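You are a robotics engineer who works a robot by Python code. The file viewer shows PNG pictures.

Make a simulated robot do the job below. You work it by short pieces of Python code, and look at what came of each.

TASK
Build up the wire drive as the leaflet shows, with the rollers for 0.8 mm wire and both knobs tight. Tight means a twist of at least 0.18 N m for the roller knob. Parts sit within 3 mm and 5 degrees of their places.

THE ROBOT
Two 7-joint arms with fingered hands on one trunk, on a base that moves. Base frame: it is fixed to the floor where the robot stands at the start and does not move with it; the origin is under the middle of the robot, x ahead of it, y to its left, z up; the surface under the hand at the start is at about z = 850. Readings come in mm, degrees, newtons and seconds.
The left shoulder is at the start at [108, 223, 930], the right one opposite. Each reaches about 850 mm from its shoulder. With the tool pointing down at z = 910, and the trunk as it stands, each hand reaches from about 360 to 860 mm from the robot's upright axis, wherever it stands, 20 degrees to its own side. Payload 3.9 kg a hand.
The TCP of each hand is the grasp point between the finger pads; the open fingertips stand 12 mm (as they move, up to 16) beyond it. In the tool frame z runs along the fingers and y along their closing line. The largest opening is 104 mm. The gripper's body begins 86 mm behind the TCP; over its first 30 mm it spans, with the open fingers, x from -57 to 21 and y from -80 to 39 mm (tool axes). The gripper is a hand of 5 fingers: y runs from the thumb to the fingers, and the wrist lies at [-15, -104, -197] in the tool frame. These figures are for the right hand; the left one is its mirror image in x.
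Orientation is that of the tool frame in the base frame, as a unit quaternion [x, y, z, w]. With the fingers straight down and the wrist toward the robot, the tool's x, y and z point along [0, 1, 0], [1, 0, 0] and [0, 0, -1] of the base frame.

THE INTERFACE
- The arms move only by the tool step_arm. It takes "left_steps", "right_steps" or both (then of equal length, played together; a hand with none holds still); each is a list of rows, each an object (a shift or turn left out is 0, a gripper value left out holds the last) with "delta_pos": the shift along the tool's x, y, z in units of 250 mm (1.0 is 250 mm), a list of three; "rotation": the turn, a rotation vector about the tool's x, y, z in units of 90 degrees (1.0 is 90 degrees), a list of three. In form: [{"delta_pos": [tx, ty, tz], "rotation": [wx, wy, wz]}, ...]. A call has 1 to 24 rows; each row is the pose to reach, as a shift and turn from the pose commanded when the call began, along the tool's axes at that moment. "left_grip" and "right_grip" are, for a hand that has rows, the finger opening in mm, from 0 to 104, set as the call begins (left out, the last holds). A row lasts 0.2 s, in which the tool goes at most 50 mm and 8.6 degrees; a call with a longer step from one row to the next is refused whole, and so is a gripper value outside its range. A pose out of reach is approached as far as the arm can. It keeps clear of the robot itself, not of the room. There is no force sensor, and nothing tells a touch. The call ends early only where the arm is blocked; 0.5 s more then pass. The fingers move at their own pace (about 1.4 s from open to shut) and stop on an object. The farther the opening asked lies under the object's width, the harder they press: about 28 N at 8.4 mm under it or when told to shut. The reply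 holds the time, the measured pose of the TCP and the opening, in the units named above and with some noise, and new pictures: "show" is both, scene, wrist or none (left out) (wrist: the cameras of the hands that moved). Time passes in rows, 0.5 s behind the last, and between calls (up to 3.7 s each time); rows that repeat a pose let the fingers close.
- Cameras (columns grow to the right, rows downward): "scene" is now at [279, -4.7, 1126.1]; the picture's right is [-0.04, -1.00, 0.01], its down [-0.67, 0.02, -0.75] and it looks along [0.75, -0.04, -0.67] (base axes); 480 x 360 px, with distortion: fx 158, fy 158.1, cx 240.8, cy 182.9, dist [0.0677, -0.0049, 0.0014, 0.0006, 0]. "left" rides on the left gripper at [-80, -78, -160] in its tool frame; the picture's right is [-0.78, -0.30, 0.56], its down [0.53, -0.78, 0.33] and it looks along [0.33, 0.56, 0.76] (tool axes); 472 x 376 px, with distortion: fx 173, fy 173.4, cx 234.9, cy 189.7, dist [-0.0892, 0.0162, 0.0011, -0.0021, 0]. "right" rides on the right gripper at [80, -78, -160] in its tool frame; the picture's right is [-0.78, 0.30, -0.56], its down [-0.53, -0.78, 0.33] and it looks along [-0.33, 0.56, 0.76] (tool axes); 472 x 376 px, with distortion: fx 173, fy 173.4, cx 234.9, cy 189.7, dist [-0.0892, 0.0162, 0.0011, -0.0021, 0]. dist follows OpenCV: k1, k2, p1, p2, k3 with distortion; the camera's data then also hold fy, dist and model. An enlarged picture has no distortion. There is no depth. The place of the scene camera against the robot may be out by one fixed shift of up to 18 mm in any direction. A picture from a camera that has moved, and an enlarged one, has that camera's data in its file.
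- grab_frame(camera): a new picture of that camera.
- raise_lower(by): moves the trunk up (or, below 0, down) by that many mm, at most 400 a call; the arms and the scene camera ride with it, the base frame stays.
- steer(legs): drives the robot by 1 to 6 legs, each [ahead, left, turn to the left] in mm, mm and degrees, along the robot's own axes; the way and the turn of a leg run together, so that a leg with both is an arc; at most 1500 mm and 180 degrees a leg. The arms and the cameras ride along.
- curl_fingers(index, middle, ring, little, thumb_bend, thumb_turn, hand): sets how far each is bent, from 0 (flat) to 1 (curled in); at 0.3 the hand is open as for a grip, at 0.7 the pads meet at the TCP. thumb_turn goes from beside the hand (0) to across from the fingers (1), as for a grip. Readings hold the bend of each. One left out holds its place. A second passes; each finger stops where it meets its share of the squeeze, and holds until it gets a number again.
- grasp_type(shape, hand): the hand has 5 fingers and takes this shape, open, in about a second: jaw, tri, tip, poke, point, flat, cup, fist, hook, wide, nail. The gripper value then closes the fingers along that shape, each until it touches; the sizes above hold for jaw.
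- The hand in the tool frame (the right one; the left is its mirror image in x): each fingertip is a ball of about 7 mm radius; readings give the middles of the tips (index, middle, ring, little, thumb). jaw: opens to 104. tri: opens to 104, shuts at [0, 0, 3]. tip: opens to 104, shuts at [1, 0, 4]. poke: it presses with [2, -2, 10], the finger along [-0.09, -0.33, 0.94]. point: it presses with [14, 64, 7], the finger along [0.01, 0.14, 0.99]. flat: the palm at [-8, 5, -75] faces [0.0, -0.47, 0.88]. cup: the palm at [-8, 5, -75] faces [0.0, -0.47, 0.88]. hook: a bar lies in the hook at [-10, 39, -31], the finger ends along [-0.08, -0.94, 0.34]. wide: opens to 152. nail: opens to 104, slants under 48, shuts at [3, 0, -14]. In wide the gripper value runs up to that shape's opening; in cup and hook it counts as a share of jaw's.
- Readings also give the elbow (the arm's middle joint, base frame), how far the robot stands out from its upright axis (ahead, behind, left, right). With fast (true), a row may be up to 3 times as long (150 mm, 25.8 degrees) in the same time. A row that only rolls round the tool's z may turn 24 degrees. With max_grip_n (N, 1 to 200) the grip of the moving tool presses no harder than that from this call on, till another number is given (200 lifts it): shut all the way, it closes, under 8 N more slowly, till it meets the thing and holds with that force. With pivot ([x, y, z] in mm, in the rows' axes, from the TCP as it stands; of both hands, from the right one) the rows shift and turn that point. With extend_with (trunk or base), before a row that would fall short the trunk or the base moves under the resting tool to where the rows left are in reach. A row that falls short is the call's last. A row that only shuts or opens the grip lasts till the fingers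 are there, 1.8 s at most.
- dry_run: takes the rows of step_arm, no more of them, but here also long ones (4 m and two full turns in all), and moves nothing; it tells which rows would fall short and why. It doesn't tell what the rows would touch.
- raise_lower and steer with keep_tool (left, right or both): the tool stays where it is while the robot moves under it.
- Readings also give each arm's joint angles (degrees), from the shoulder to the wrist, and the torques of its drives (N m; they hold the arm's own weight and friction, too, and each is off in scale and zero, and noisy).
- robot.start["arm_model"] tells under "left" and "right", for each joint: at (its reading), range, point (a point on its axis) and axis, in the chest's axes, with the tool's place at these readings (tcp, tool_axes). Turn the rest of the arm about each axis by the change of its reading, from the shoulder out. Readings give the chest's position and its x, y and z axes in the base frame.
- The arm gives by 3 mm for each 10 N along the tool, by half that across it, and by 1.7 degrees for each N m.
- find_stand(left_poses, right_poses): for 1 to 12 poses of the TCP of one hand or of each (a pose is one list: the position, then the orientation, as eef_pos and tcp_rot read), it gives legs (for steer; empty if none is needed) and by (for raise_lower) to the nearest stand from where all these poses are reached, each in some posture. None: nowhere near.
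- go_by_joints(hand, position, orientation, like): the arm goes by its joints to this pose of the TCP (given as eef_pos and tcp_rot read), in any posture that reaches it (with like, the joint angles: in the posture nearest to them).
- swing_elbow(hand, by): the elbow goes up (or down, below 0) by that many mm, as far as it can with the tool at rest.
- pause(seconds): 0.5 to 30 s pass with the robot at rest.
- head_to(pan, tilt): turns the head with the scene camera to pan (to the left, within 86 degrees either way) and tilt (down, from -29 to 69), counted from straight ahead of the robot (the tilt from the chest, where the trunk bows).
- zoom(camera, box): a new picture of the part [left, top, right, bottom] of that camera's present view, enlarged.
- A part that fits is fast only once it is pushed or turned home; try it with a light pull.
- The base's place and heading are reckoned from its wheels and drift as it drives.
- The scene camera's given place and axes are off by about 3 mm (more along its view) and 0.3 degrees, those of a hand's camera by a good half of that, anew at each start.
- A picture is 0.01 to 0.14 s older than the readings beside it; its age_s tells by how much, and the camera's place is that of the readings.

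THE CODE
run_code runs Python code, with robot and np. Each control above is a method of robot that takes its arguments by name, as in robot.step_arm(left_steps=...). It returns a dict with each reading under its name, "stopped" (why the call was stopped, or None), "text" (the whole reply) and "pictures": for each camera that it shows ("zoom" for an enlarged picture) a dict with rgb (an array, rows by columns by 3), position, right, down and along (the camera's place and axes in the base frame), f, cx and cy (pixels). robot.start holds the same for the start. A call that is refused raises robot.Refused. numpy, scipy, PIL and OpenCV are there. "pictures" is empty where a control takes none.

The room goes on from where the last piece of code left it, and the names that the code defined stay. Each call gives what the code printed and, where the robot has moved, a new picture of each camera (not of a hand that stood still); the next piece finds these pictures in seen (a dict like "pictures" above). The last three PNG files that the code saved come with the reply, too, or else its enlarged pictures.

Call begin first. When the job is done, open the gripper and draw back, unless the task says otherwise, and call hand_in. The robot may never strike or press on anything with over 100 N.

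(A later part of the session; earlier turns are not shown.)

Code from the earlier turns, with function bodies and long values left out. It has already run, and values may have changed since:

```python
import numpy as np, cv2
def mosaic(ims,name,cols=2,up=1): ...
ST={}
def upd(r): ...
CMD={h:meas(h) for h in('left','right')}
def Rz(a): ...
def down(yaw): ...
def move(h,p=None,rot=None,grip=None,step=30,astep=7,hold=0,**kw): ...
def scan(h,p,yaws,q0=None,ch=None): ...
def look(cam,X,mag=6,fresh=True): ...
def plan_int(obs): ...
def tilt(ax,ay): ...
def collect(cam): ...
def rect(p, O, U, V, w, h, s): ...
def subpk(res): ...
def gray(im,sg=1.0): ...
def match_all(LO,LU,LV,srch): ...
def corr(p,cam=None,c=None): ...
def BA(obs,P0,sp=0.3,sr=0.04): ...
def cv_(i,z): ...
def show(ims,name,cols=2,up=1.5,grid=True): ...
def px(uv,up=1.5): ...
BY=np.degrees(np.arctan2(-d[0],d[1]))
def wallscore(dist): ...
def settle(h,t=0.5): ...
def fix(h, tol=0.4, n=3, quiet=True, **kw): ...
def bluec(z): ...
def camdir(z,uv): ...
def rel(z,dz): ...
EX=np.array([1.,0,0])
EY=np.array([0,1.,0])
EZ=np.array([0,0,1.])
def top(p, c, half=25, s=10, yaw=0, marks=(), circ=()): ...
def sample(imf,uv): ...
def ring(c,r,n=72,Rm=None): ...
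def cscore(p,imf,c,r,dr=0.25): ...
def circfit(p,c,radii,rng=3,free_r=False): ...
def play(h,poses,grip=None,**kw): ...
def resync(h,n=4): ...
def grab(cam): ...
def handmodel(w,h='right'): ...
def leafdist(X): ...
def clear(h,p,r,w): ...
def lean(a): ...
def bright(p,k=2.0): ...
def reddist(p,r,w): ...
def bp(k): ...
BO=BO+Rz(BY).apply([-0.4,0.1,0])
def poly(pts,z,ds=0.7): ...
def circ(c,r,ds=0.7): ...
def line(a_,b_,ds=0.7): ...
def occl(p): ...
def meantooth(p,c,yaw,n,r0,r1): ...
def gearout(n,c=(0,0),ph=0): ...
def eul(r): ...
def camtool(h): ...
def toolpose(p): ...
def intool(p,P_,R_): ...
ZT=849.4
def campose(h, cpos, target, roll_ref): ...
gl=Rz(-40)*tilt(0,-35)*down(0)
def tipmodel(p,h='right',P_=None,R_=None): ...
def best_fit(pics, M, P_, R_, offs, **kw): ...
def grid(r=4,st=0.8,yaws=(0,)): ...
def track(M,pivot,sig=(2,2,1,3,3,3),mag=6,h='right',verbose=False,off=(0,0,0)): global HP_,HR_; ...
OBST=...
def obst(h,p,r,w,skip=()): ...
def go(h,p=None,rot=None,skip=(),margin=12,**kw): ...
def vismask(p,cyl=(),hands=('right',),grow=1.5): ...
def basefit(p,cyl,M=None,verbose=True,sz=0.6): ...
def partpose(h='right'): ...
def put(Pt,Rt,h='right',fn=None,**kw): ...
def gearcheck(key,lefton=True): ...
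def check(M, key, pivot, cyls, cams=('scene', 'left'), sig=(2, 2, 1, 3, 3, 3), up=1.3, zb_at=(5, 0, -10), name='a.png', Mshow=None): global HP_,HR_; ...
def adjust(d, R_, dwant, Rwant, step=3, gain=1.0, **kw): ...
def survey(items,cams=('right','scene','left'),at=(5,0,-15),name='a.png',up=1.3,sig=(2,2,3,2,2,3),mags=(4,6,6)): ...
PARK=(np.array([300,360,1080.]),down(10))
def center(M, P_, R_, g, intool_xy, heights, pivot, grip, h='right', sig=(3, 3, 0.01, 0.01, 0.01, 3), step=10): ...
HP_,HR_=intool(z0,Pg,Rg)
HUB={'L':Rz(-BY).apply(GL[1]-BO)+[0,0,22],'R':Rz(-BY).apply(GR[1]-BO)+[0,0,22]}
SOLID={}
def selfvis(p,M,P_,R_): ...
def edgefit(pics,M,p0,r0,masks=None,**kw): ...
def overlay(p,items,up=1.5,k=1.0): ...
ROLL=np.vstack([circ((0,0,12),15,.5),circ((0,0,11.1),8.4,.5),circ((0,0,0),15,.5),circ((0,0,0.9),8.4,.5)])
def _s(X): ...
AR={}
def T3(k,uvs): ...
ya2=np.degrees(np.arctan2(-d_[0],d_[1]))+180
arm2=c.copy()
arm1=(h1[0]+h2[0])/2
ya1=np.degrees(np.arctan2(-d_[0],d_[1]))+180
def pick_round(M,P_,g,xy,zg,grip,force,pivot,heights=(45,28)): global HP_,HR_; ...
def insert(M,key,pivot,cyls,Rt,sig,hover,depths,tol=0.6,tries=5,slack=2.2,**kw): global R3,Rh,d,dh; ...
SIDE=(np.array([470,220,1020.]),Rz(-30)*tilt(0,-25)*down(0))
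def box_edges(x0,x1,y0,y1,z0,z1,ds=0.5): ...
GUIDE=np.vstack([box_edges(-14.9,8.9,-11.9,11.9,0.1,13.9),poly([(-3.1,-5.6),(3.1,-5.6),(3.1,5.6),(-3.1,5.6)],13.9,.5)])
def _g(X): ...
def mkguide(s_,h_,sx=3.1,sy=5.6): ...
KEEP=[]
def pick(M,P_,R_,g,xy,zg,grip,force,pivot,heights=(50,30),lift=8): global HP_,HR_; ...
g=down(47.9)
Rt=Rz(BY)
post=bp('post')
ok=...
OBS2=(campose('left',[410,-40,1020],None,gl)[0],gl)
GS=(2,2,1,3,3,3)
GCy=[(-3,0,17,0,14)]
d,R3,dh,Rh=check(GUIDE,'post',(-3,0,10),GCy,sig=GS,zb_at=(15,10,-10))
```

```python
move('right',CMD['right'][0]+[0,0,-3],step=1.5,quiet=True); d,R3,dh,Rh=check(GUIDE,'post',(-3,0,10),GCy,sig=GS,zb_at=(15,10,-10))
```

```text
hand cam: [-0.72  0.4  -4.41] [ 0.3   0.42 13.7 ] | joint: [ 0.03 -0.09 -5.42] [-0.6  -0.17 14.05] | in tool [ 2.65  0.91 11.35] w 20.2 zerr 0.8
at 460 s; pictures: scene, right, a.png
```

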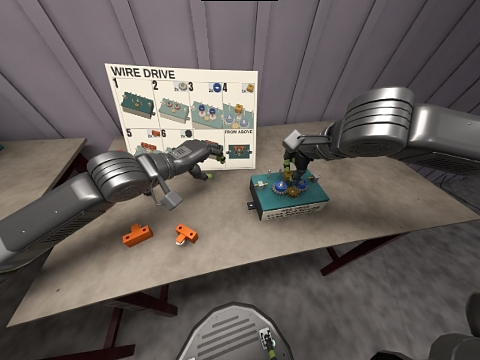

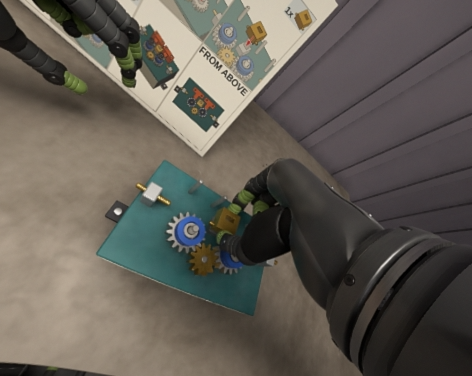

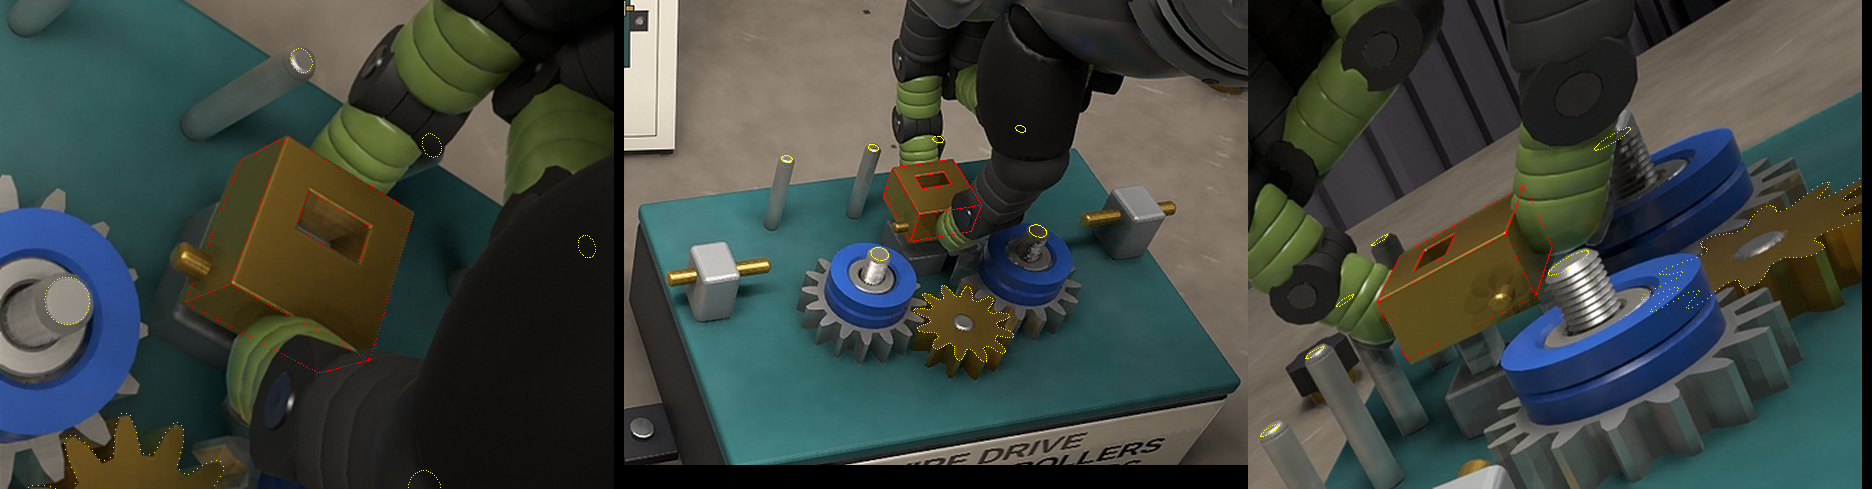

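```python
for dz in(-5.5,-5.5):
    z0=d[2];move('right',CMD['right'][0]+[0,0,dz],step=1.8,quiet=True); d,R3,dh,Rh=check(GUIDE,'post',(-3,0,10),GCy,sig=GS,zb_at=(15,10,-10))
    if d[2]>z0+dz+2: print('held up');break
```

```text
hand cam: [-0.84  0.57 -8.89] [ 0.22  0.54 13.44] | joint: [-0.01  0.02 -9.91] [-1.   -0.18 13.71] | in tool [ 2.64  0.82 11.23] w 20.2 zerr 2.1
hand cam: [ -0.37   0.65 -14.43] [ 0.52  0.32 13.57] | joint: [  0.35   0.2  -15.37] [-0.33 -0.29 13.53] | in tool [ 2.52  0.95 11.39] w 20.2 zerr 2.3
at 462 s; pictures: scene, right, a.png
```

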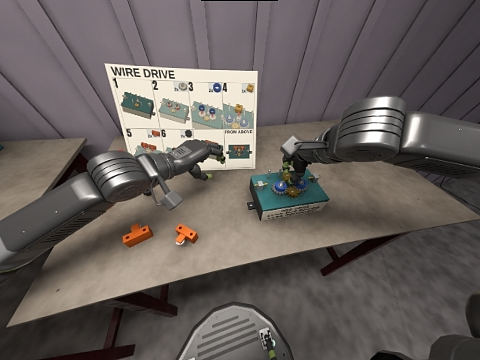

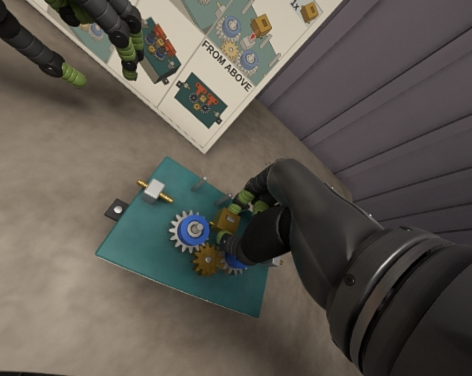

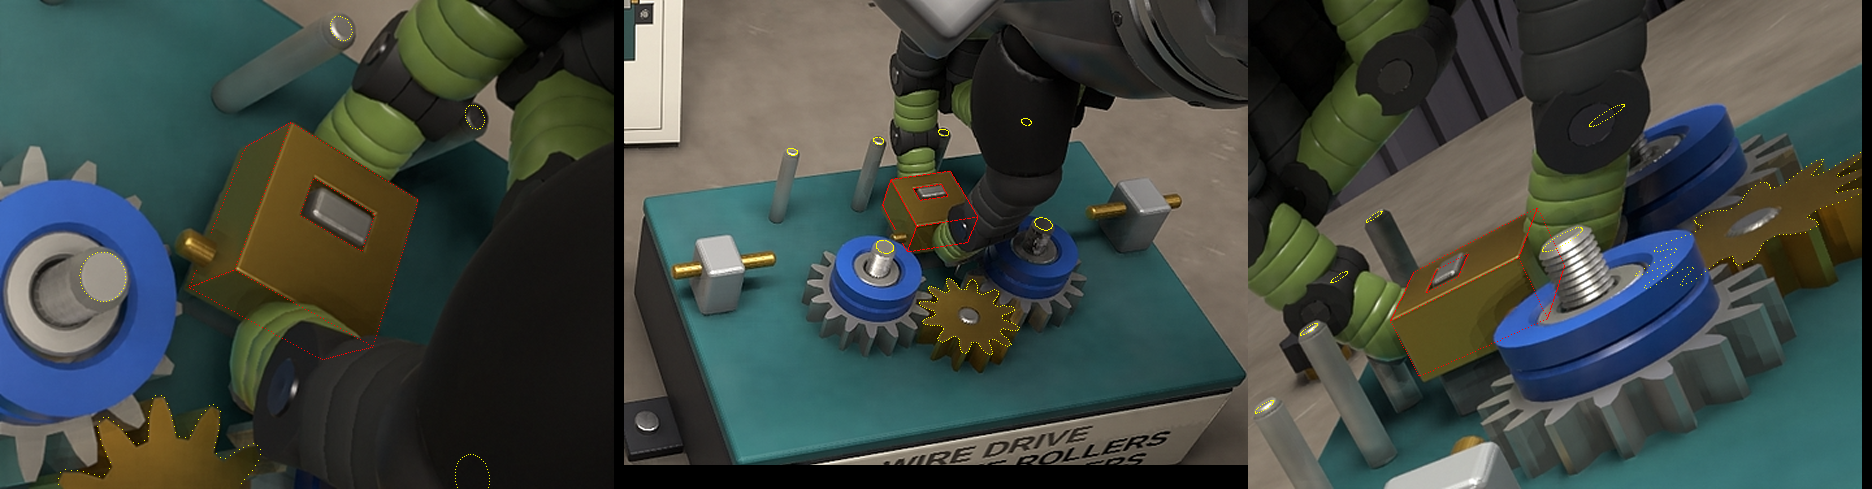

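```python
move('right',CMD['right'][0]+[0,0,-2.6],step=1.5,quiet=True); d,R3,dh,Rh=check(GUIDE,'post',(-3,0,10),GCy,sig=GS,zb_at=(15,10,-10))
move('right',grip=31,hold=2,quiet=True)
move('right',CMD['right'][0]+[0,0,65],step=7,quiet=True)
go('right',bp((30,-10,60)),down(70),quiet=True)
o,pics=survey([(GUIDE,bp((26,0,-22)),Rz(BY)),(ROLL,bp(HUB['L']-[0,0,12]),Rz(0)),(ROLL,bp(HUB['R']-[0,0,12]),Rz(0))],sig=(2,2,3,2,2,2),at=(15,0,-15),mags=(5,6,6))
```

```text
hand cam: [ -0.59   0.46 -15.69] [ 0.57  0.96 13.3 ] | joint: [  0.11   0.09 -16.43] [-0.33  0.08 13.47] | in tool [ 2.57  0.81 11.28] w 20.2 zerr 3.6
  fit n 1070 of 1656 inl 647 med 0.15 dx [-0.    0.29  2.28 -0.58 -0.02  0.33]
in base frame [ 26.06   0.28 -19.72] [-0.57  0.12  0.33]
  fit n 1167 of 1758 inl 947 med 0.08 dx [ 0.01 -0.69  0.05  0.03  0.07  0.55]
in base frame [ -0.23  29.79 -22.65] [  0.03   0.07 -12.62]
  fit n 1146 of 1758 inl 856 med 0.07 dx [-0.29 -0.43  0.35 -0.18 -0.15  1.67]
in base frame [ -0.86 -30.09 -22.54] [ -0.18  -0.15 -11.51]
at 469 s; pictures: scene, right, a.png
```

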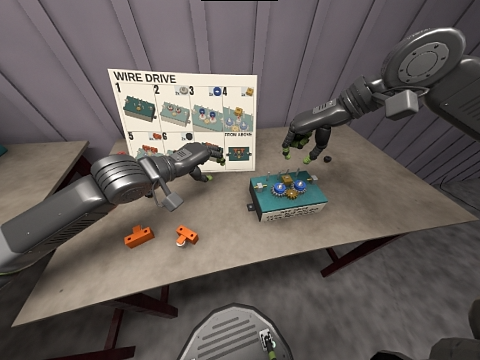

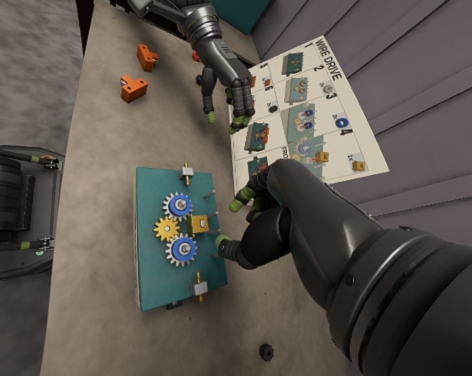

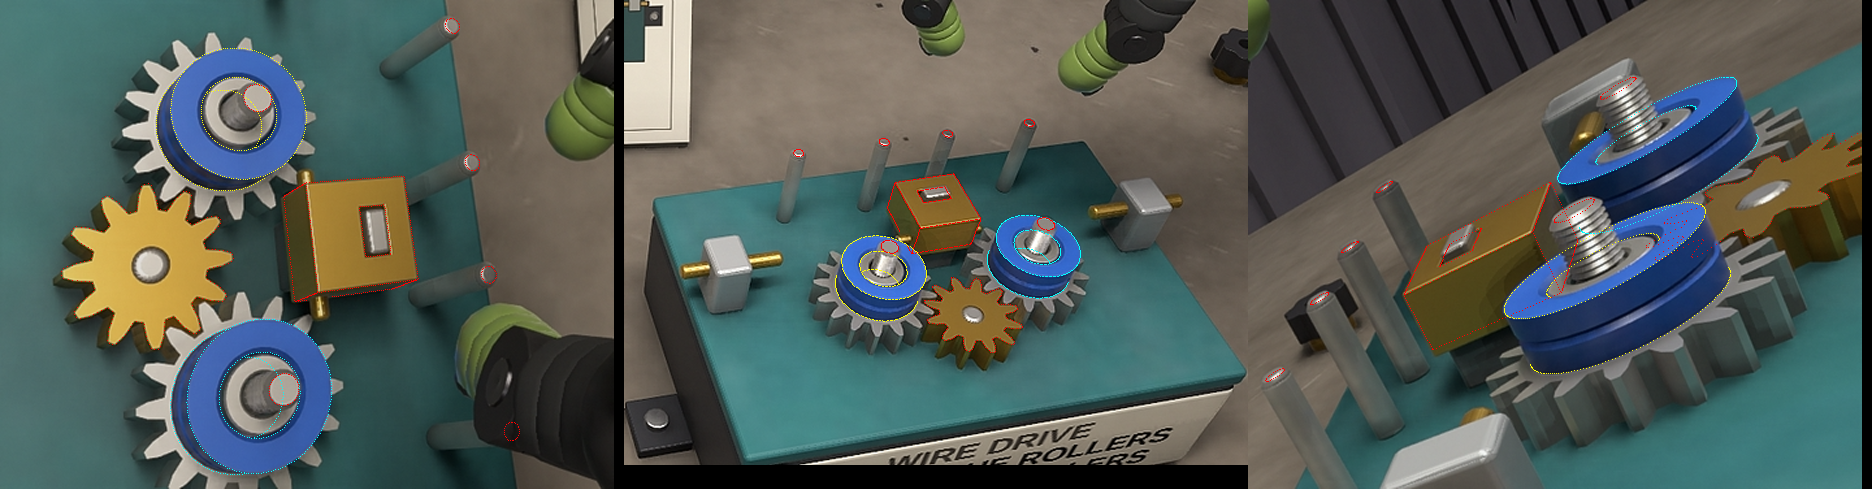

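```python
def side(p,c,ux,half=16,s=14):
    ux=np.array(ux,float);im,m=rect(p,np.array(c)-ux*half+EZ*half,ux,-EZ,2*half,2*half,s);im=bright(dict(rgb=im),1.4).copy()
    for k in range(-half,half+1):
        t=(half+k)*s;l=10 if k%5==0 else 4;cv2.line(im,(0,t),(l,t),(255,255,0),1);cv2.line(im,(t,0),(t,l),(255,255,0),1)
    cv2.drawMarker(im,(half*s,half*s),(255,0,0),cv2.MARKER_CROSS,10,1);return im
bx=Rz(BY).apply(EX);by=Rz(BY).apply(EY)
ims=[side(pics[2],bp((24,12,-20)),-bx),side(pics[1],bp((11,0,-20)),-by),side(pics[0],bp((11,0,-20)),-by)]
def mkarm(w=8.7,l=25.8,h=29.5,rh=3.5):
    M=np.vstack([box_edges(-w,w,-l,l,0.05,h,0.8),circ((0,17,h),rh,.4),circ((0,-17,h),rh,.4)])
    def f(X):
        x,y,z=X.T;return ((abs(x)<w-.05)&(abs(y)<l-.05)&(z>0.1)&(z<h-.05))|((x<0)&(x>-29)&(abs(y)<8.6)&(z>22)&(z<27.5))|((np.hypot(x+23,y)<13)&(z>10)&(z<23))
    SOLID[id(M)]=f;KEEP.append(M);return M
ARM=mkarm()
for k,c,ya in(('arm2',arm2,ya2),('arm1',arm1,ya1)):
    for q in AR[k]:
        P2,R2=edgefit(q,ARM,np.r_[c[:2],ZT],Rz(ya),sig=(3,3,3,.01,.01,3),pivot=(0,0,25),ranges=(2.5,1.5,1,.6,.4));print(k,P2,eul(R2))
        if q is AR[k][1]: ims.append(overlay(q,[(ARM,P2,R2)],1.2))
mosaic(ims[:3],'a.png',3);mosaic(ims[3:],'b.png',2)
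```

```text
fit n 473 of 592 inl 359 med 0.11 dx [ 0.19 -1.26  1.79  0.    0.    0.28]
arm2 [411.11 -27.44 851.19] [ -0.     0.   -26.86]
  fit n 405 of 592 inl 368 med 0.08 dx [-1.77  1.31  1.03  0.   -0.    0.27]
arm2 [409.15 -24.88 850.43] [  0.    -0.   -26.88]
  fit n 443 of 592 inl 413 med 0.07 dx [-1.1  -0.5   2.62  0.    0.    0.07]
arm2 [409.82 -26.69 852.02] [ -0.     0.   -27.08]
  fit n 455 of 592 inl 435 med 0.07 dx [ 0.5  -1.81  1.56 -0.   -0.    0.12]
arm1 [403.27  84.33 850.96] [   0.      0.   -147.17]
  fit n 472 of 592 inl 364 med 0.1 dx [-2.15  0.83  2.41 -0.    0.    0.24]
arm1 [400.63  86.97 851.81] [  -0.     -0.   -147.05]
  fit n 472 of 592 inl 445 med 0.08 dx [-0.62 -1.16  2.06 -0.   -0.    0.16]
arm1 [402.15  84.98 851.46] [   0.      0.   -147.12]
at 469 s; pictures: a.png, b.png
```

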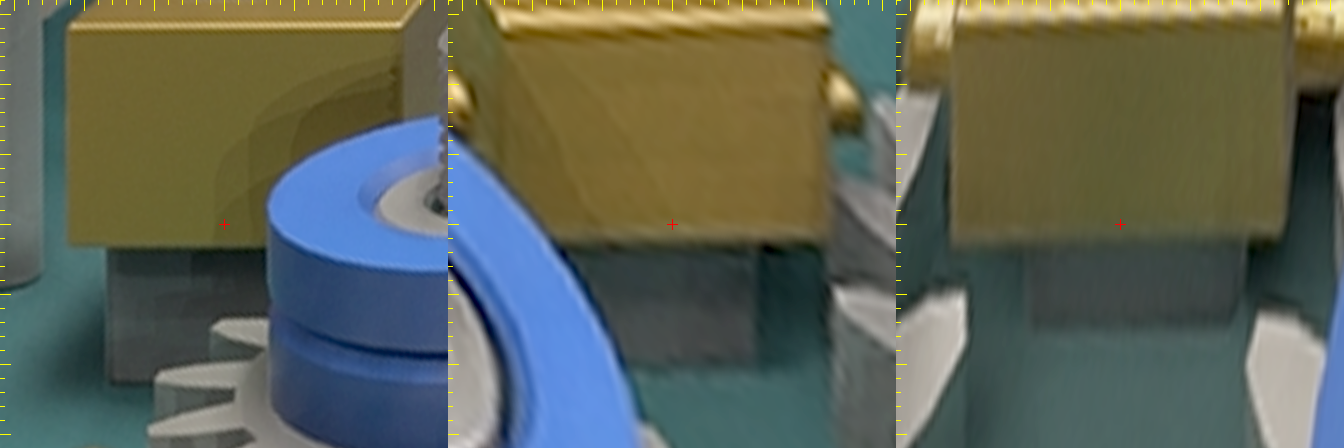

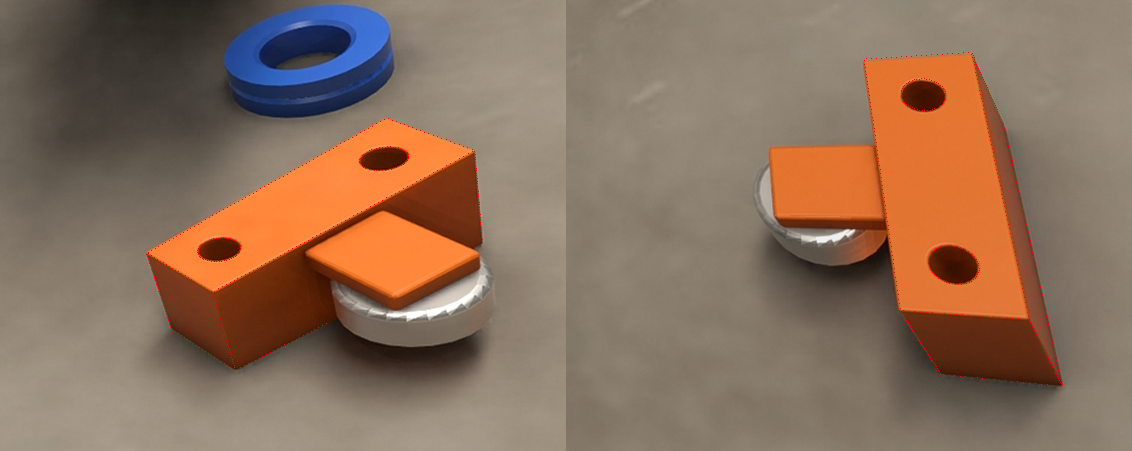

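```python
ARM=mkarm(8.93,25.93,29.93)
STATIC=[(bp(k),15,BO[2]-23,BO[2]-10.7) for k in('sL','sR')]+[(bp((23,0,0)),15,BO[2]-22,BO[2]-5.6)]
for k,c,ya in(('arm2',arm2,ya2),('arm1',arm1,ya1)):
    P2,R2=edgefit(AR[k][0],ARM,np.r_[c[:2],ZT],Rz(ya),sig=(3,3,3,.01,.01,3),pivot=(0,0,25),ranges=(2.5,1.5,1,.6,.4));print(k,P2,eul(R2))
print(go('left',*SIDE,quiet=True))
r=upd(robot.grasp_type(shape='tri',hand='right'));print(r['right_width'])
print('right at arm1');scan('right',[402,85,879],[-60,-45,-30,-15,0,30,60,90,120],q0=[102,-10,-92,81,74,-55,34])
print('left at arm1');scan('left',[402,85,879],[-60,-30,0,30,45,60],q0=[80,70,-70,130,70,-47,4])
print('left at centre');scan('left',[500,-20,879],[-60,-30,0,30,45,60],q0=[80,70,-70,130,70,-47,4])
```

```text
fit n 479 of 600 inl 393 med 0.08 dx [ 0.67 -0.09 -0.39  0.    0.    0.33]
arm2 [411.58 -26.27 849.01] [  0.     0.   -26.82]
  fit n 461 of 600 inl 438 med 0.08 dx [ 1.06  0.85 -1.01  0.   -0.    0.2 ]
arm1 [403.84  86.99 848.39] [  -0.      0.   -147.08]
True
94.5
right at arm1
-60 [ 108.  -21.  -97.   75.   95. -113.  169.] 30.2 [ 435. -159. 1123.]
-45 [ 108.  -21.  -96.   79.   87. -113.  157.] 20.8 [ 436. -159. 1120.]
-30 [ 106.  -21.  -95.   83.   79. -113.  146.] 8.0 [ 437. -158. 1112.]
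-15 [ 105.  -19.  -94.   88.   71. -111.  134.] 0.0 [ 444. -166. 1106.]
0 [ 105.  -15.  -94.   96.   66. -105.  124.] 0.0 [ 458. -185. 1111.]
30 [107.  -6. -95. 106.  60. -87. 101.] 0.0 [ 483. -232. 1118.]
60 [105.   3. -95. 109.  60. -67.  71.] 0.0 [ 502. -280. 1112.]
90 [104.   8. -95. 104.  78. -51.  28.] 0.0 [ 509. -307. 1103.]
120 [105.   6. -98.  93. 112. -48. -25.] 0.0 [ 506. -296. 1111.]
left at arm1
-60 [ 125.   63. -121.  126.  111.  -43.  -24.] 0.0 [ 135.  373. 1138.]
-30 [ 130.   63. -125.  137.   75.  -43.   34.] 0.0 [ 126.  373. 1148.]
0 [ 148.   43. -145.  142.   56.  -46.   92.] 7.6 [ 174.  312. 1251.]
30 [ 152.   22. -145.  142.   65.  -56.  131.] 5.1 [ 225.  220. 1310.]
45 [ 150.   18. -141.  140.   75.  -63.  142.] 0.0 [ 243.  201. 1309.]
60 [ 148.   13. -139.  136.   86.  -68.  150.] 0.0 [ 259.  180. 1309.]
left at centre
-60 [ 79.  35. -65. 110.  83. -71.  -6.] 0.0 [274. 300. 988.]
-30 [ 81.  36. -70. 120.  62. -75.  35.] 0.0 [276. 302. 998.]
0 [ 83.  29. -73. 123.  48. -94.  70.] 0.0 [ 305.  274. 1001.]
30 [  87.   20.  -79.  119.   48. -112.  101.] 0.0 [ 341.  232. 1018.]
45 [  97.   16.  -88.  114.   59. -113.  121.] 0.0 [ 357.  214. 1067.]
60 [ 104.   11.  -95.  108.   70. -113.  137.] 0.0 [ 366.  191. 1102.]
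at 472 s; pictures: scene, right, left
```

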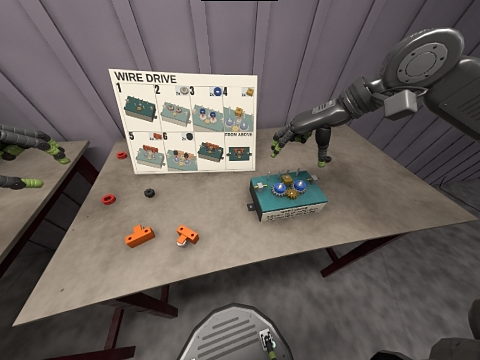

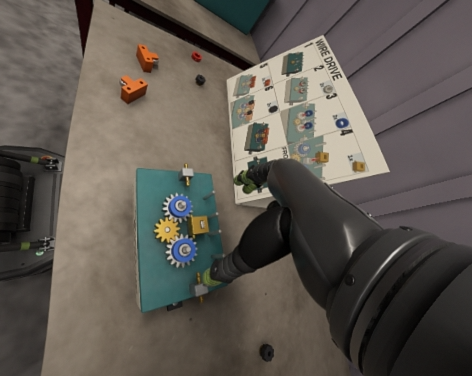

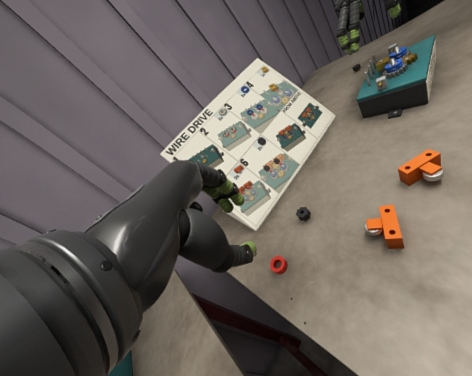

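```python
g=down(-26.8+90)
print(go('right',[480,-150,1000],g,quiet=True,grip=66) and go('right',[411,-26,945],g,quiet=True))
resync('right',2)
pick(ARM,np.array([411.3,-26.3,ZT]),Rz(-26.8),g,(-0.2,-0.5),28.6,66,15,(0,0,25),heights=(65,47))
```

```text
True
  hz 65 in tool [-0.1   0.09 66.72] yaw -27.1 cmd-frame [411.48 -25.73 847.68]
  hz 47 in tool [-0.63 -0.83 47.66] yaw -26.9 cmd-frame [411.72 -26.22 847.02]
right at [410.6 -25.6 877.9] err [-1.12 -0.02  1.95] [-0.11  0.03  0.2 ] w 65.7 q [100.4, 24.0, -91.4, 129.6, 58.6, -69.9, 64.4]
before closing [-0.65 -0.48 28.88]
right at [410.4 -25.4 877.6] err [-1.32  0.18  1.65] [-0.08  0.14  0.2 ] w 45.9 q [100.3, 23.9, -91.4, 129.6, 58.5, -69.9, 64.4]
[[8.2, 29.7, 3.9], [-7.7, 29.6, 3.7], [-24.5, -6.9, -62.6], [-36.6, -7.4, -67.9], [0.0, -30.6, 3.0]]
  fit n 366 of 600 inl 336 med 0.07 dx [-0.05  0.09  0.    0.   -0.   -0.01]
[410.72 -26.75 849.4 ] [  0.    -0.   -26.95] [-0.83 -0.47 28.65]
right at [410.4 -25.  884.4] err [-1.32  0.58  0.45] [-0.08  0.14  0.2 ] w 45.9 q [101.2, 23.9, -90.5, 129.6, 59.9, -70.4, 64.3]
  fit n 373 of 600 inl 359 med 0.03 dx [-0.35 -0.23  0.8   0.05 -0.41 -0.37]
45.9 [-0.77 -0.74 27.85] [  0.17  -0.39 -27.37] 857.4810650929735 [[7.0, 29.9, 4.1], [-9.3, 30.4, 3.3]] [0.0, -30.6, 3.0]
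  fit n 377 of 600 inl 364 med 0.03 dx [-0.05 -0.03  0.12 -0.08 -0.   -0.05]
45.9 [-0.76 -0.83 27.73] [  0.08  -0.42 -27.42] 857.2635583351289 [[7.0, 29.9, 4.1], [-9.3, 30.4, 3.3]] [0.0, -30.6, 3.0]
  fit n 371 of 600 inl 358 med 0.03 dx [-0.01 -0.05  0.07 -0.07  0.02  0.06]
45.9 [-0.78 -0.91 27.66] [  0.01  -0.43 -27.37] 857.3260154735011 [[7.0, 29.9, 4.1], [-9.3, 30.4, 3.3]] [0.0, -30.6, 3.0]
at 486 s; pictures: scene, right, a.png
```

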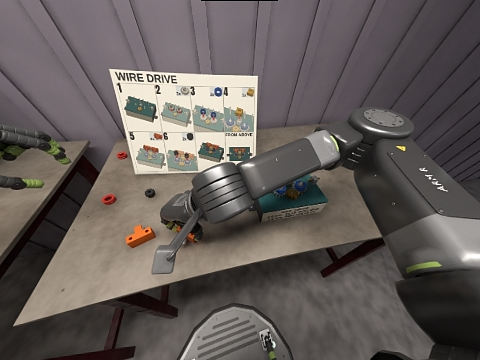

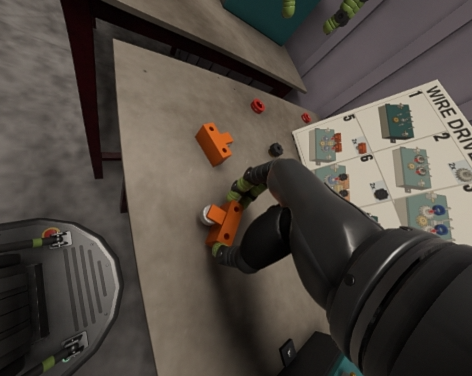

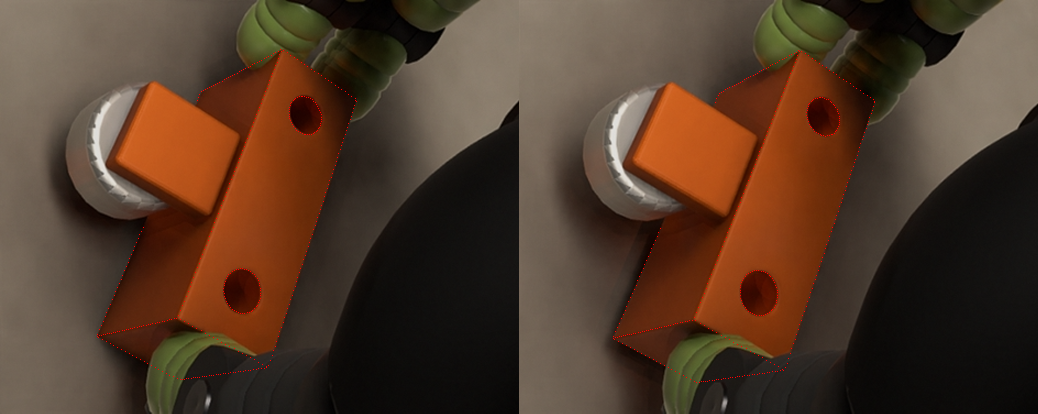

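```python
del OBST['arm2']
Rt=Rz(BY);keyR=np.array([49,-30,1.9]);keyL=np.array([49,30,1.9])
move('right',CMD['right'][0]+[0,0,45],step=12,quiet=True)
ok=go('right',[470,-110,1005],down(80),step=25,quiet=True) and put(bp(keyR)+[0,0,28],Rt,fn=go,step=25,skip=('base',),quiet=True); print(ok)
resync('right',2);track(ARM,(0,0,25),sig=(2,2,1,4,4,4))
put(bp(keyR)+[0,0,7],Rt,step=8)
OBS3=(campose('left',[430,-20,1040],None,Rz(-42)*tilt(0,-30)*down(0))[0],Rz(-42)*tilt(0,-30)*down(0));print(OBS3[0])
print(go('left',*OBS3,quiet=True))
ACy=[(0,-17,12.5,0,30),(0,0,12.5,0,30),(0,17,12.5,0,30),(-22,0,13,12,27)]
d,R3,dh,Rh=check(ARM,keyR,(0,0,20),ACy,sig=GS,zb_at=(15,-5,-10))
```

```text
True
right at [ 585.5 -312.2  979.9] err [ 0.44  0.1  -0.22] [-0.22  0.34 -0.08] w 44.9 q [95.1, 64.9, -66.3, 96.6, 121.4, -88.9, -50.0]
[593.46 -58.2  938.87]
True
hand cam: [ 0.38 -1.67  6.39] [-0.1   0.24 13.04] | joint: [ 0.35 -1.61  6.18] [ 0.01  0.31 13.08] | in tool [-1.38 -1.28 27.77] w 44.9 zerr -1.2
at 495 s; pictures: scene, right, left, a.png
```

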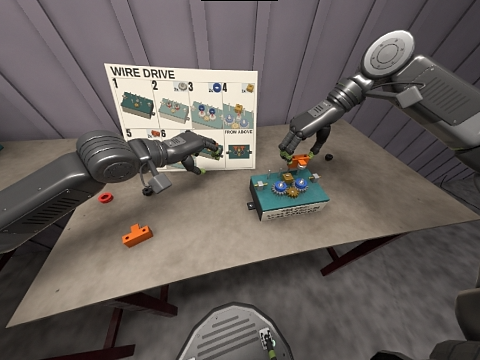

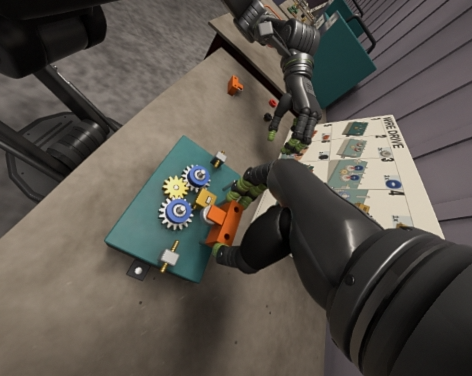

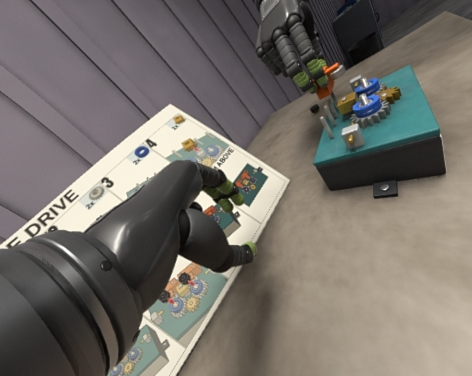

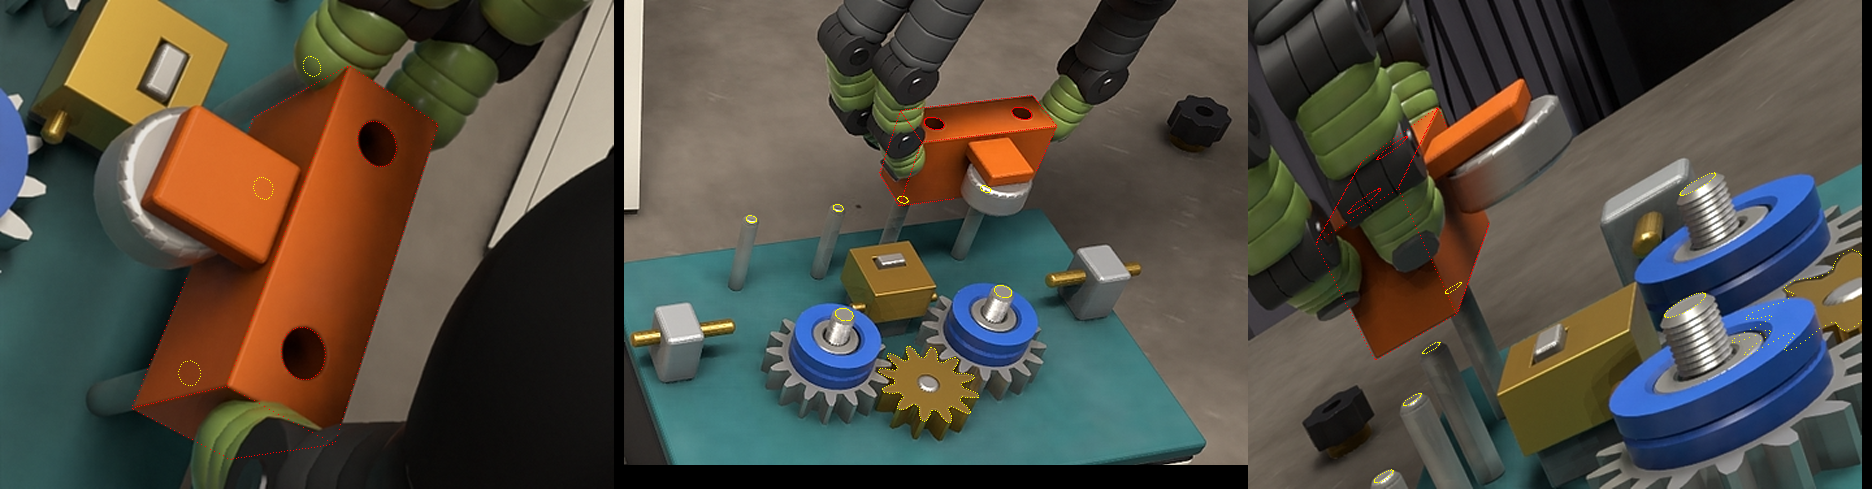

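```python
print(insert(ARM,keyR,(0,0,20),ACy,Rt,GS,2.0,(-3.5,-11,-19.5),tol=0.55,tries=6,slack=1.8,zb_at=(15,-5,-10)))
```

```text
hand cam: [ 1.18 -0.46  2.58] [-0.25 -0.2  13.  ] | joint: [ 1.04 -0.47  2.59] [-0.   -0.12 13.01] | in tool [-1.42 -1.26 27.89] w 44.9 zerr -0.6
hand cam: [-1.78  2.12  0.58] [ 0.65 -0.1  12.39] | joint: [-2.05  1.62  1.66] [ 0.78 -0.42 12.36] | in tool [-0.86 -1.25 28.18] w 44.8 zerr -0.8
hand cam: [ 0.17 -0.09  2.61] [-0.02  0.09 13.3 ] | joint: [-0.19 -0.11  2.22] [ 0.07  0.94 13.35] | in tool [-0.97 -1.3  27.92] w 45.0 zerr 0.1
hand cam: [ 0.75  0.01 -2.47] [-0.14  1.09 13.6 ] | joint: [ 0.65  0.04 -2.55] [ 0.03  1.23 13.65] | in tool [-0.78 -1.42 27.81] w 45.0 zerr 1.3
hand cam: [  0.27   0.43 -11.32] [-0.38  1.05 13.85] | joint: [  0.02   0.17 -10.67] [-0.17  0.99 13.92] | in tool [-0.74 -1.49 27.85] w 45.0 zerr 1.0
hand cam: [  0.78  -0.26 -20.01] [-0.37  0.07 13.3 ] | joint: [  0.63  -0.36 -19.91] [-0.31  0.16 13.34] | in tool [-0.91 -1.33 27.84] w 45.0 zerr 0.2
True
at 501 s; pictures: scene, right, a.png
```

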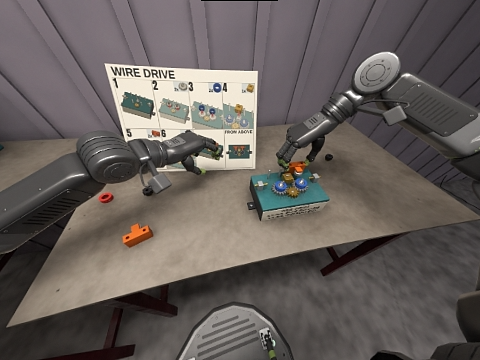

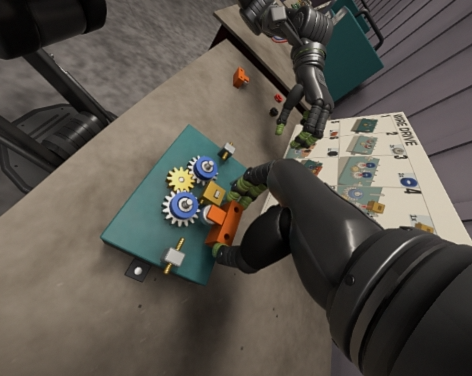

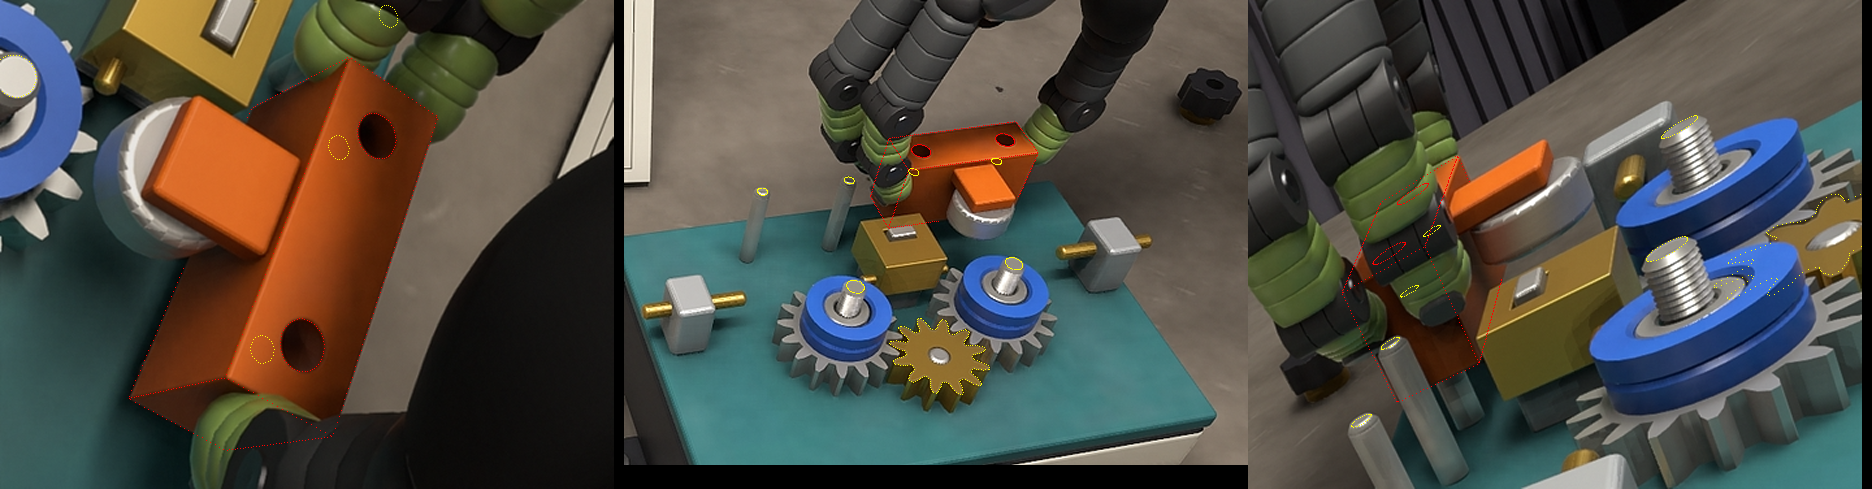

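```python
move('right',CMD['right'][0]+[0,0,-2],step=2,quiet=True)
move('right',grip=56,hold=3,quiet=True)
move('right',CMD['right'][0]+[0,0,45],step=7,quiet=True)
go('right',bp((55,-30,65)),down(85),quiet=True)
o,pics=survey([(ARM,bp((49,-30,-33)),Rz(BY)),(ROLL,bp(HUB['R']-[0,0,12]),Rz(0))],sig=(2,2,3,2,2,2),at=(25,-15,-15),mags=(4.5,6,6))
```

```text
fit n 1186 of 1800 inl 706 med 0.16 dx [ 0.29 -0.09 -1.04  0.08 -0.14  0.19]
in base frame [ 49.26 -30.16 -34.04] [ 0.04 -0.15  0.19]
  fit n 1152 of 1758 inl 779 med 0.12 dx [-0.23 -0.42 -0.16  0.13 -0.03 -0.84]
in base frame [ -0.8  -30.1  -23.05] [  0.13  -0.03 -14.01]
at 507 s; pictures: scene, right, a.png
```

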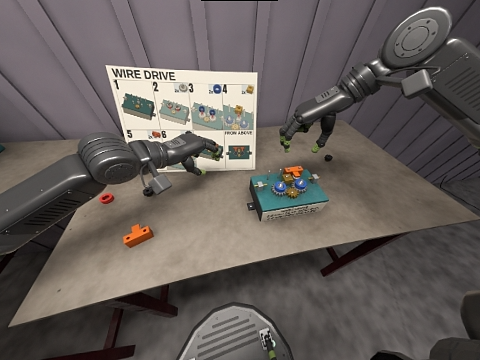

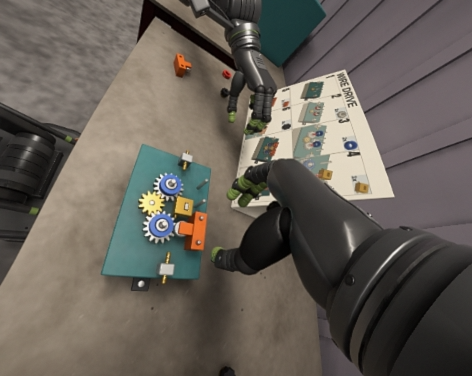

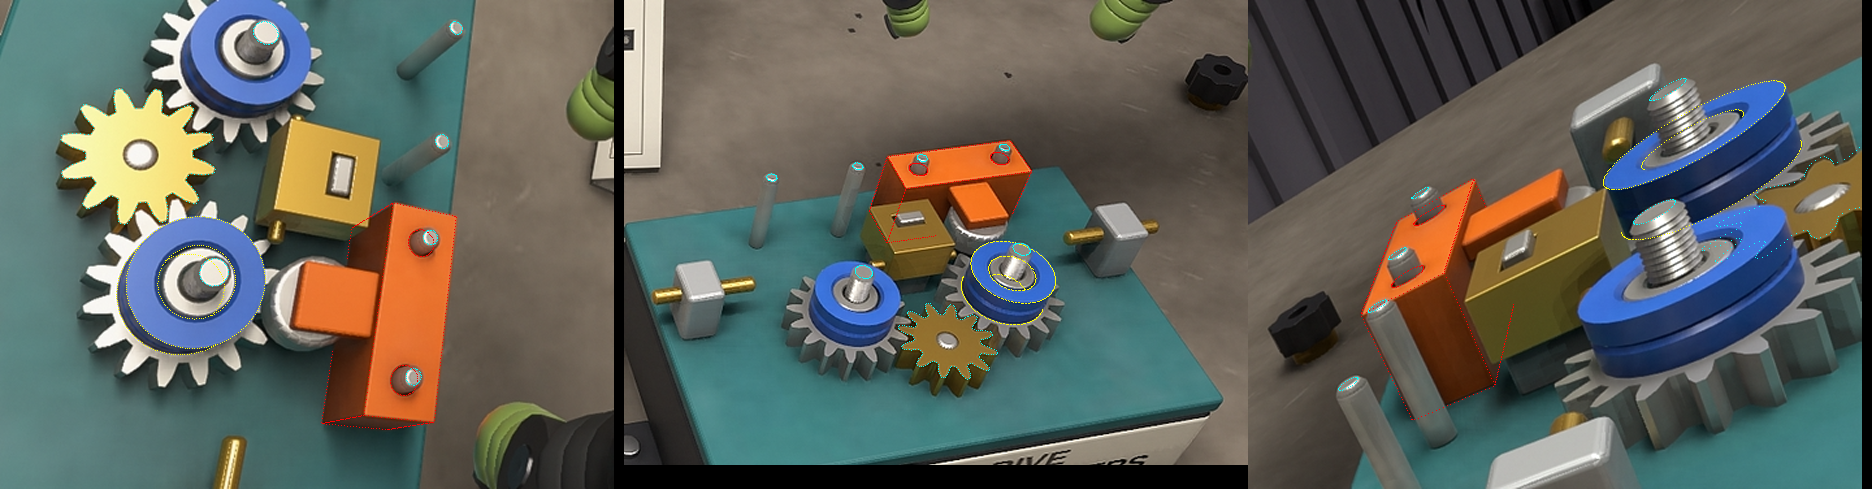

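```python
STATIC+= [(bp((49,-30+y,0)),12.5,BO[2]-33,BO[2]-3.5) for y in(-17,0,17)]
print(go('left',[500,120,1030],Rz(-35)*tilt(0,-25)*down(0),quiet=True) and go('left',*PARK,quiet=True))
for p in([560,-520,879],[500,-120,879]):
    print(p);scan('right',p,[-60,-45,-30,-15,0,45,90,120,135,150,165],q0=[90,80,-70,100,100,-70,-20])
```

```text
True
[560, -520, 879]
-60 [  66.   88.  -56.  128.   56. -107.  109.] 0.0 [ 307. -675. 1064.]
-45 [ 87.  94. -77. 131.  55. -95.  96.] 0.0 [ 276. -685. 1074.]
-30 [ 86. 100. -78. 132.  55. -82.  81.] 0.0 [ 244. -691. 1080.]
-15 [ 86. 105. -78. 131.  60. -69.  64.] 0.0 [ 217. -695. 1086.]
0 [ 86. 108. -79. 128.  68. -58.  43.] 0.0 [ 199. -695. 1090.]
45 [ 87. 106. -80. 112. 110. -55. -30.] 0.0 [ 208. -695. 1086.]
90 [ 89.  94. -80.  93. 127. -82. -77.] 0.0 [ 278. -684. 1072.]
120 [  81.   84.  -69.   84.  124. -101. -100.] 0.0 [ 329. -665. 1060.]
135 [  84.   80.  -71.   82.  121. -110. -110.] 0.0 [ 350. -654. 1055.]
150 [ 102.   77.  -94.   81.  121. -113. -124.] 0.0 [ 367. -644. 1074.]
165 [ 120.   72. -118.   82.  121. -113. -138.] 0.0 [ 380. -633. 1104.]
[500, -120, 879]
-60 [ 113.   11. -104.  106.   93. -112.  167.] 0.0 [ 506. -323. 1146.]
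-45 [ 110.   14. -100.  112.   84. -113.  156.] 0.0 [ 511. -339. 1132.]
-30 [ 107.   18.  -97.  118.   74. -113.  143.] 0.0 [ 515. -360. 1113.]
-15 [ 101.   22.  -91.  124.   63. -113.  127.] 0.0 [ 517. -385. 1082.]
0 [  90.   27.  -81.  128.   52. -113.  107.] 0.0 [ 513. -411. 1031.]
45 [ 89.  43. -79. 131.  57. -79.  60.] 0.0 [ 488. -500. 1033.]
90 [ 87.  47. -75. 119.  89. -63.  -4.] 0.0 [ 477. -521. 1027.]
120 [ 85.  41. -71. 106. 107. -74. -42.] 0.0 [ 490. -490. 1013.]
135 [ 85.  36. -70. 100. 112. -83. -57.] 0.0 [ 498. -466. 1011.]
150 [ 86.  32. -72.  94. 116. -91. -70.] 0.0 [ 505. -441. 1014.]
165 [ 88.  27. -75.  89. 119. -98. -83.] 0.0 [ 511. -416. 1023.]
at 512 s; pictures: scene, left
```

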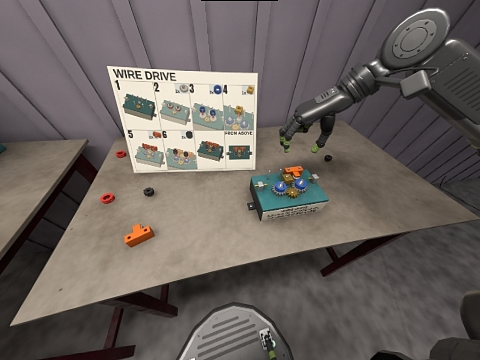

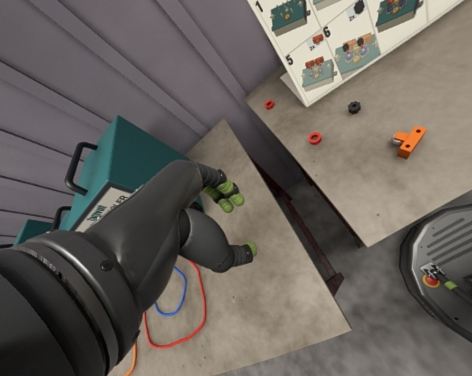

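```python
g=down(122.9)
print(go('right',[480,-130,1005],down(100),quiet=True,grip=66) and go('right',[403,86,950],g))
resync('right',2)
pick(ARM,np.array([403.3,86,ZT]),Rz(212.9),g,(-0.2,-0.5),28.0,66,15,(0,0,25),heights=(65,47))
```

```text
right at [403.9  87.1 949.4] err [ 0.9  1.1 -0.6] [-0.22 -0.06 -0.27] w 65.9 q [99.6, 5.2, -77.5, 90.2, 105.3, -68.2, -22.7]
True
  hz 65 in tool [-0.72 -1.36 64.54] yaw -147.2 cmd-frame [404.2   85.56 849.86]
  hz 47 in tool [ 0.11 -0.52 45.73] yaw -147.2 cmd-frame [403.95  85.38 851.13]
right at [403.2  85.5 879.4] err [-0.36 -0.22  0.9 ] [0.3  0.21 0.2 ] w 65.9 q [92.7, 6.4, -82.4, 92.2, 99.7, -62.7, -25.1]
before closing [-0.54  0.43 29.36]
right at [403.2  85.3 879.4] err [-0.36 -0.42  0.9 ] [0.19 0.17 0.2 ] w 46.4 q [92.7, 6.4, -82.4, 92.2, 99.7, -62.7, -25.0]
[[8.6, 29.9, 4.4], [-8.0, 30.2, 3.2], [-25.2, -7.1, -61.6], [-36.1, -8.5, -66.6], [0.0, -32.6, 2.8]]
  fit n 386 of 600 inl 362 med 0.04 dx [-0.01 -0.09  0.    0.    0.   -0.24]
[404.88  85.08 849.4 ] [  -0.      0.   -147.34] [-0.23 -1.22 29.28]
right at [403.7  85.  886.5] err [ 0.14 -0.72  0.  ] [0.3  0.21 0.2 ] w 45.8 q [93.3, 6.3, -81.7, 92.1, 100.2, -63.4, -24.8]
  fit n 385 of 600 inl 371 med 0.03 dx [ 0.07 -0.23  0.02 -0.42  0.9  -0.39]
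45.8 [ 0.27 -1.39 29.25] [  -0.15   -0.99 -147.74] 858.2466153820585 [[8.6, 29.9, 4.4], [-8.8, 29.9, 4.0]] [0.0, -32.6, 2.8]
  fit n 381 of 600 inl 367 med 0.03 dx [ 0.03 -0.08  0.18 -0.04 -0.04 -0.07]
45.8 [ 0.28 -1.49 29.07] [  -0.08   -0.97 -147.81] 858.4233494746073 [[8.6, 29.9, 4.4], [-8.8, 29.9, 4.0]] [0.0, -32.6, 2.8]
  fit n 383 of 600 inl 368 med 0.03 dx [-0.   -0.02  0.01 -0.01  0.01  0.01]
45.8 [ 0.3  -1.51 29.06] [  -0.08   -0.99 -147.81] 858.3170597228693 [[8.6, 29.9, 4.4], [-8.8, 29.9, 4.0]] [0.0, -32.6, 2.8]
at 526 s; pictures: scene, right, a.png
```

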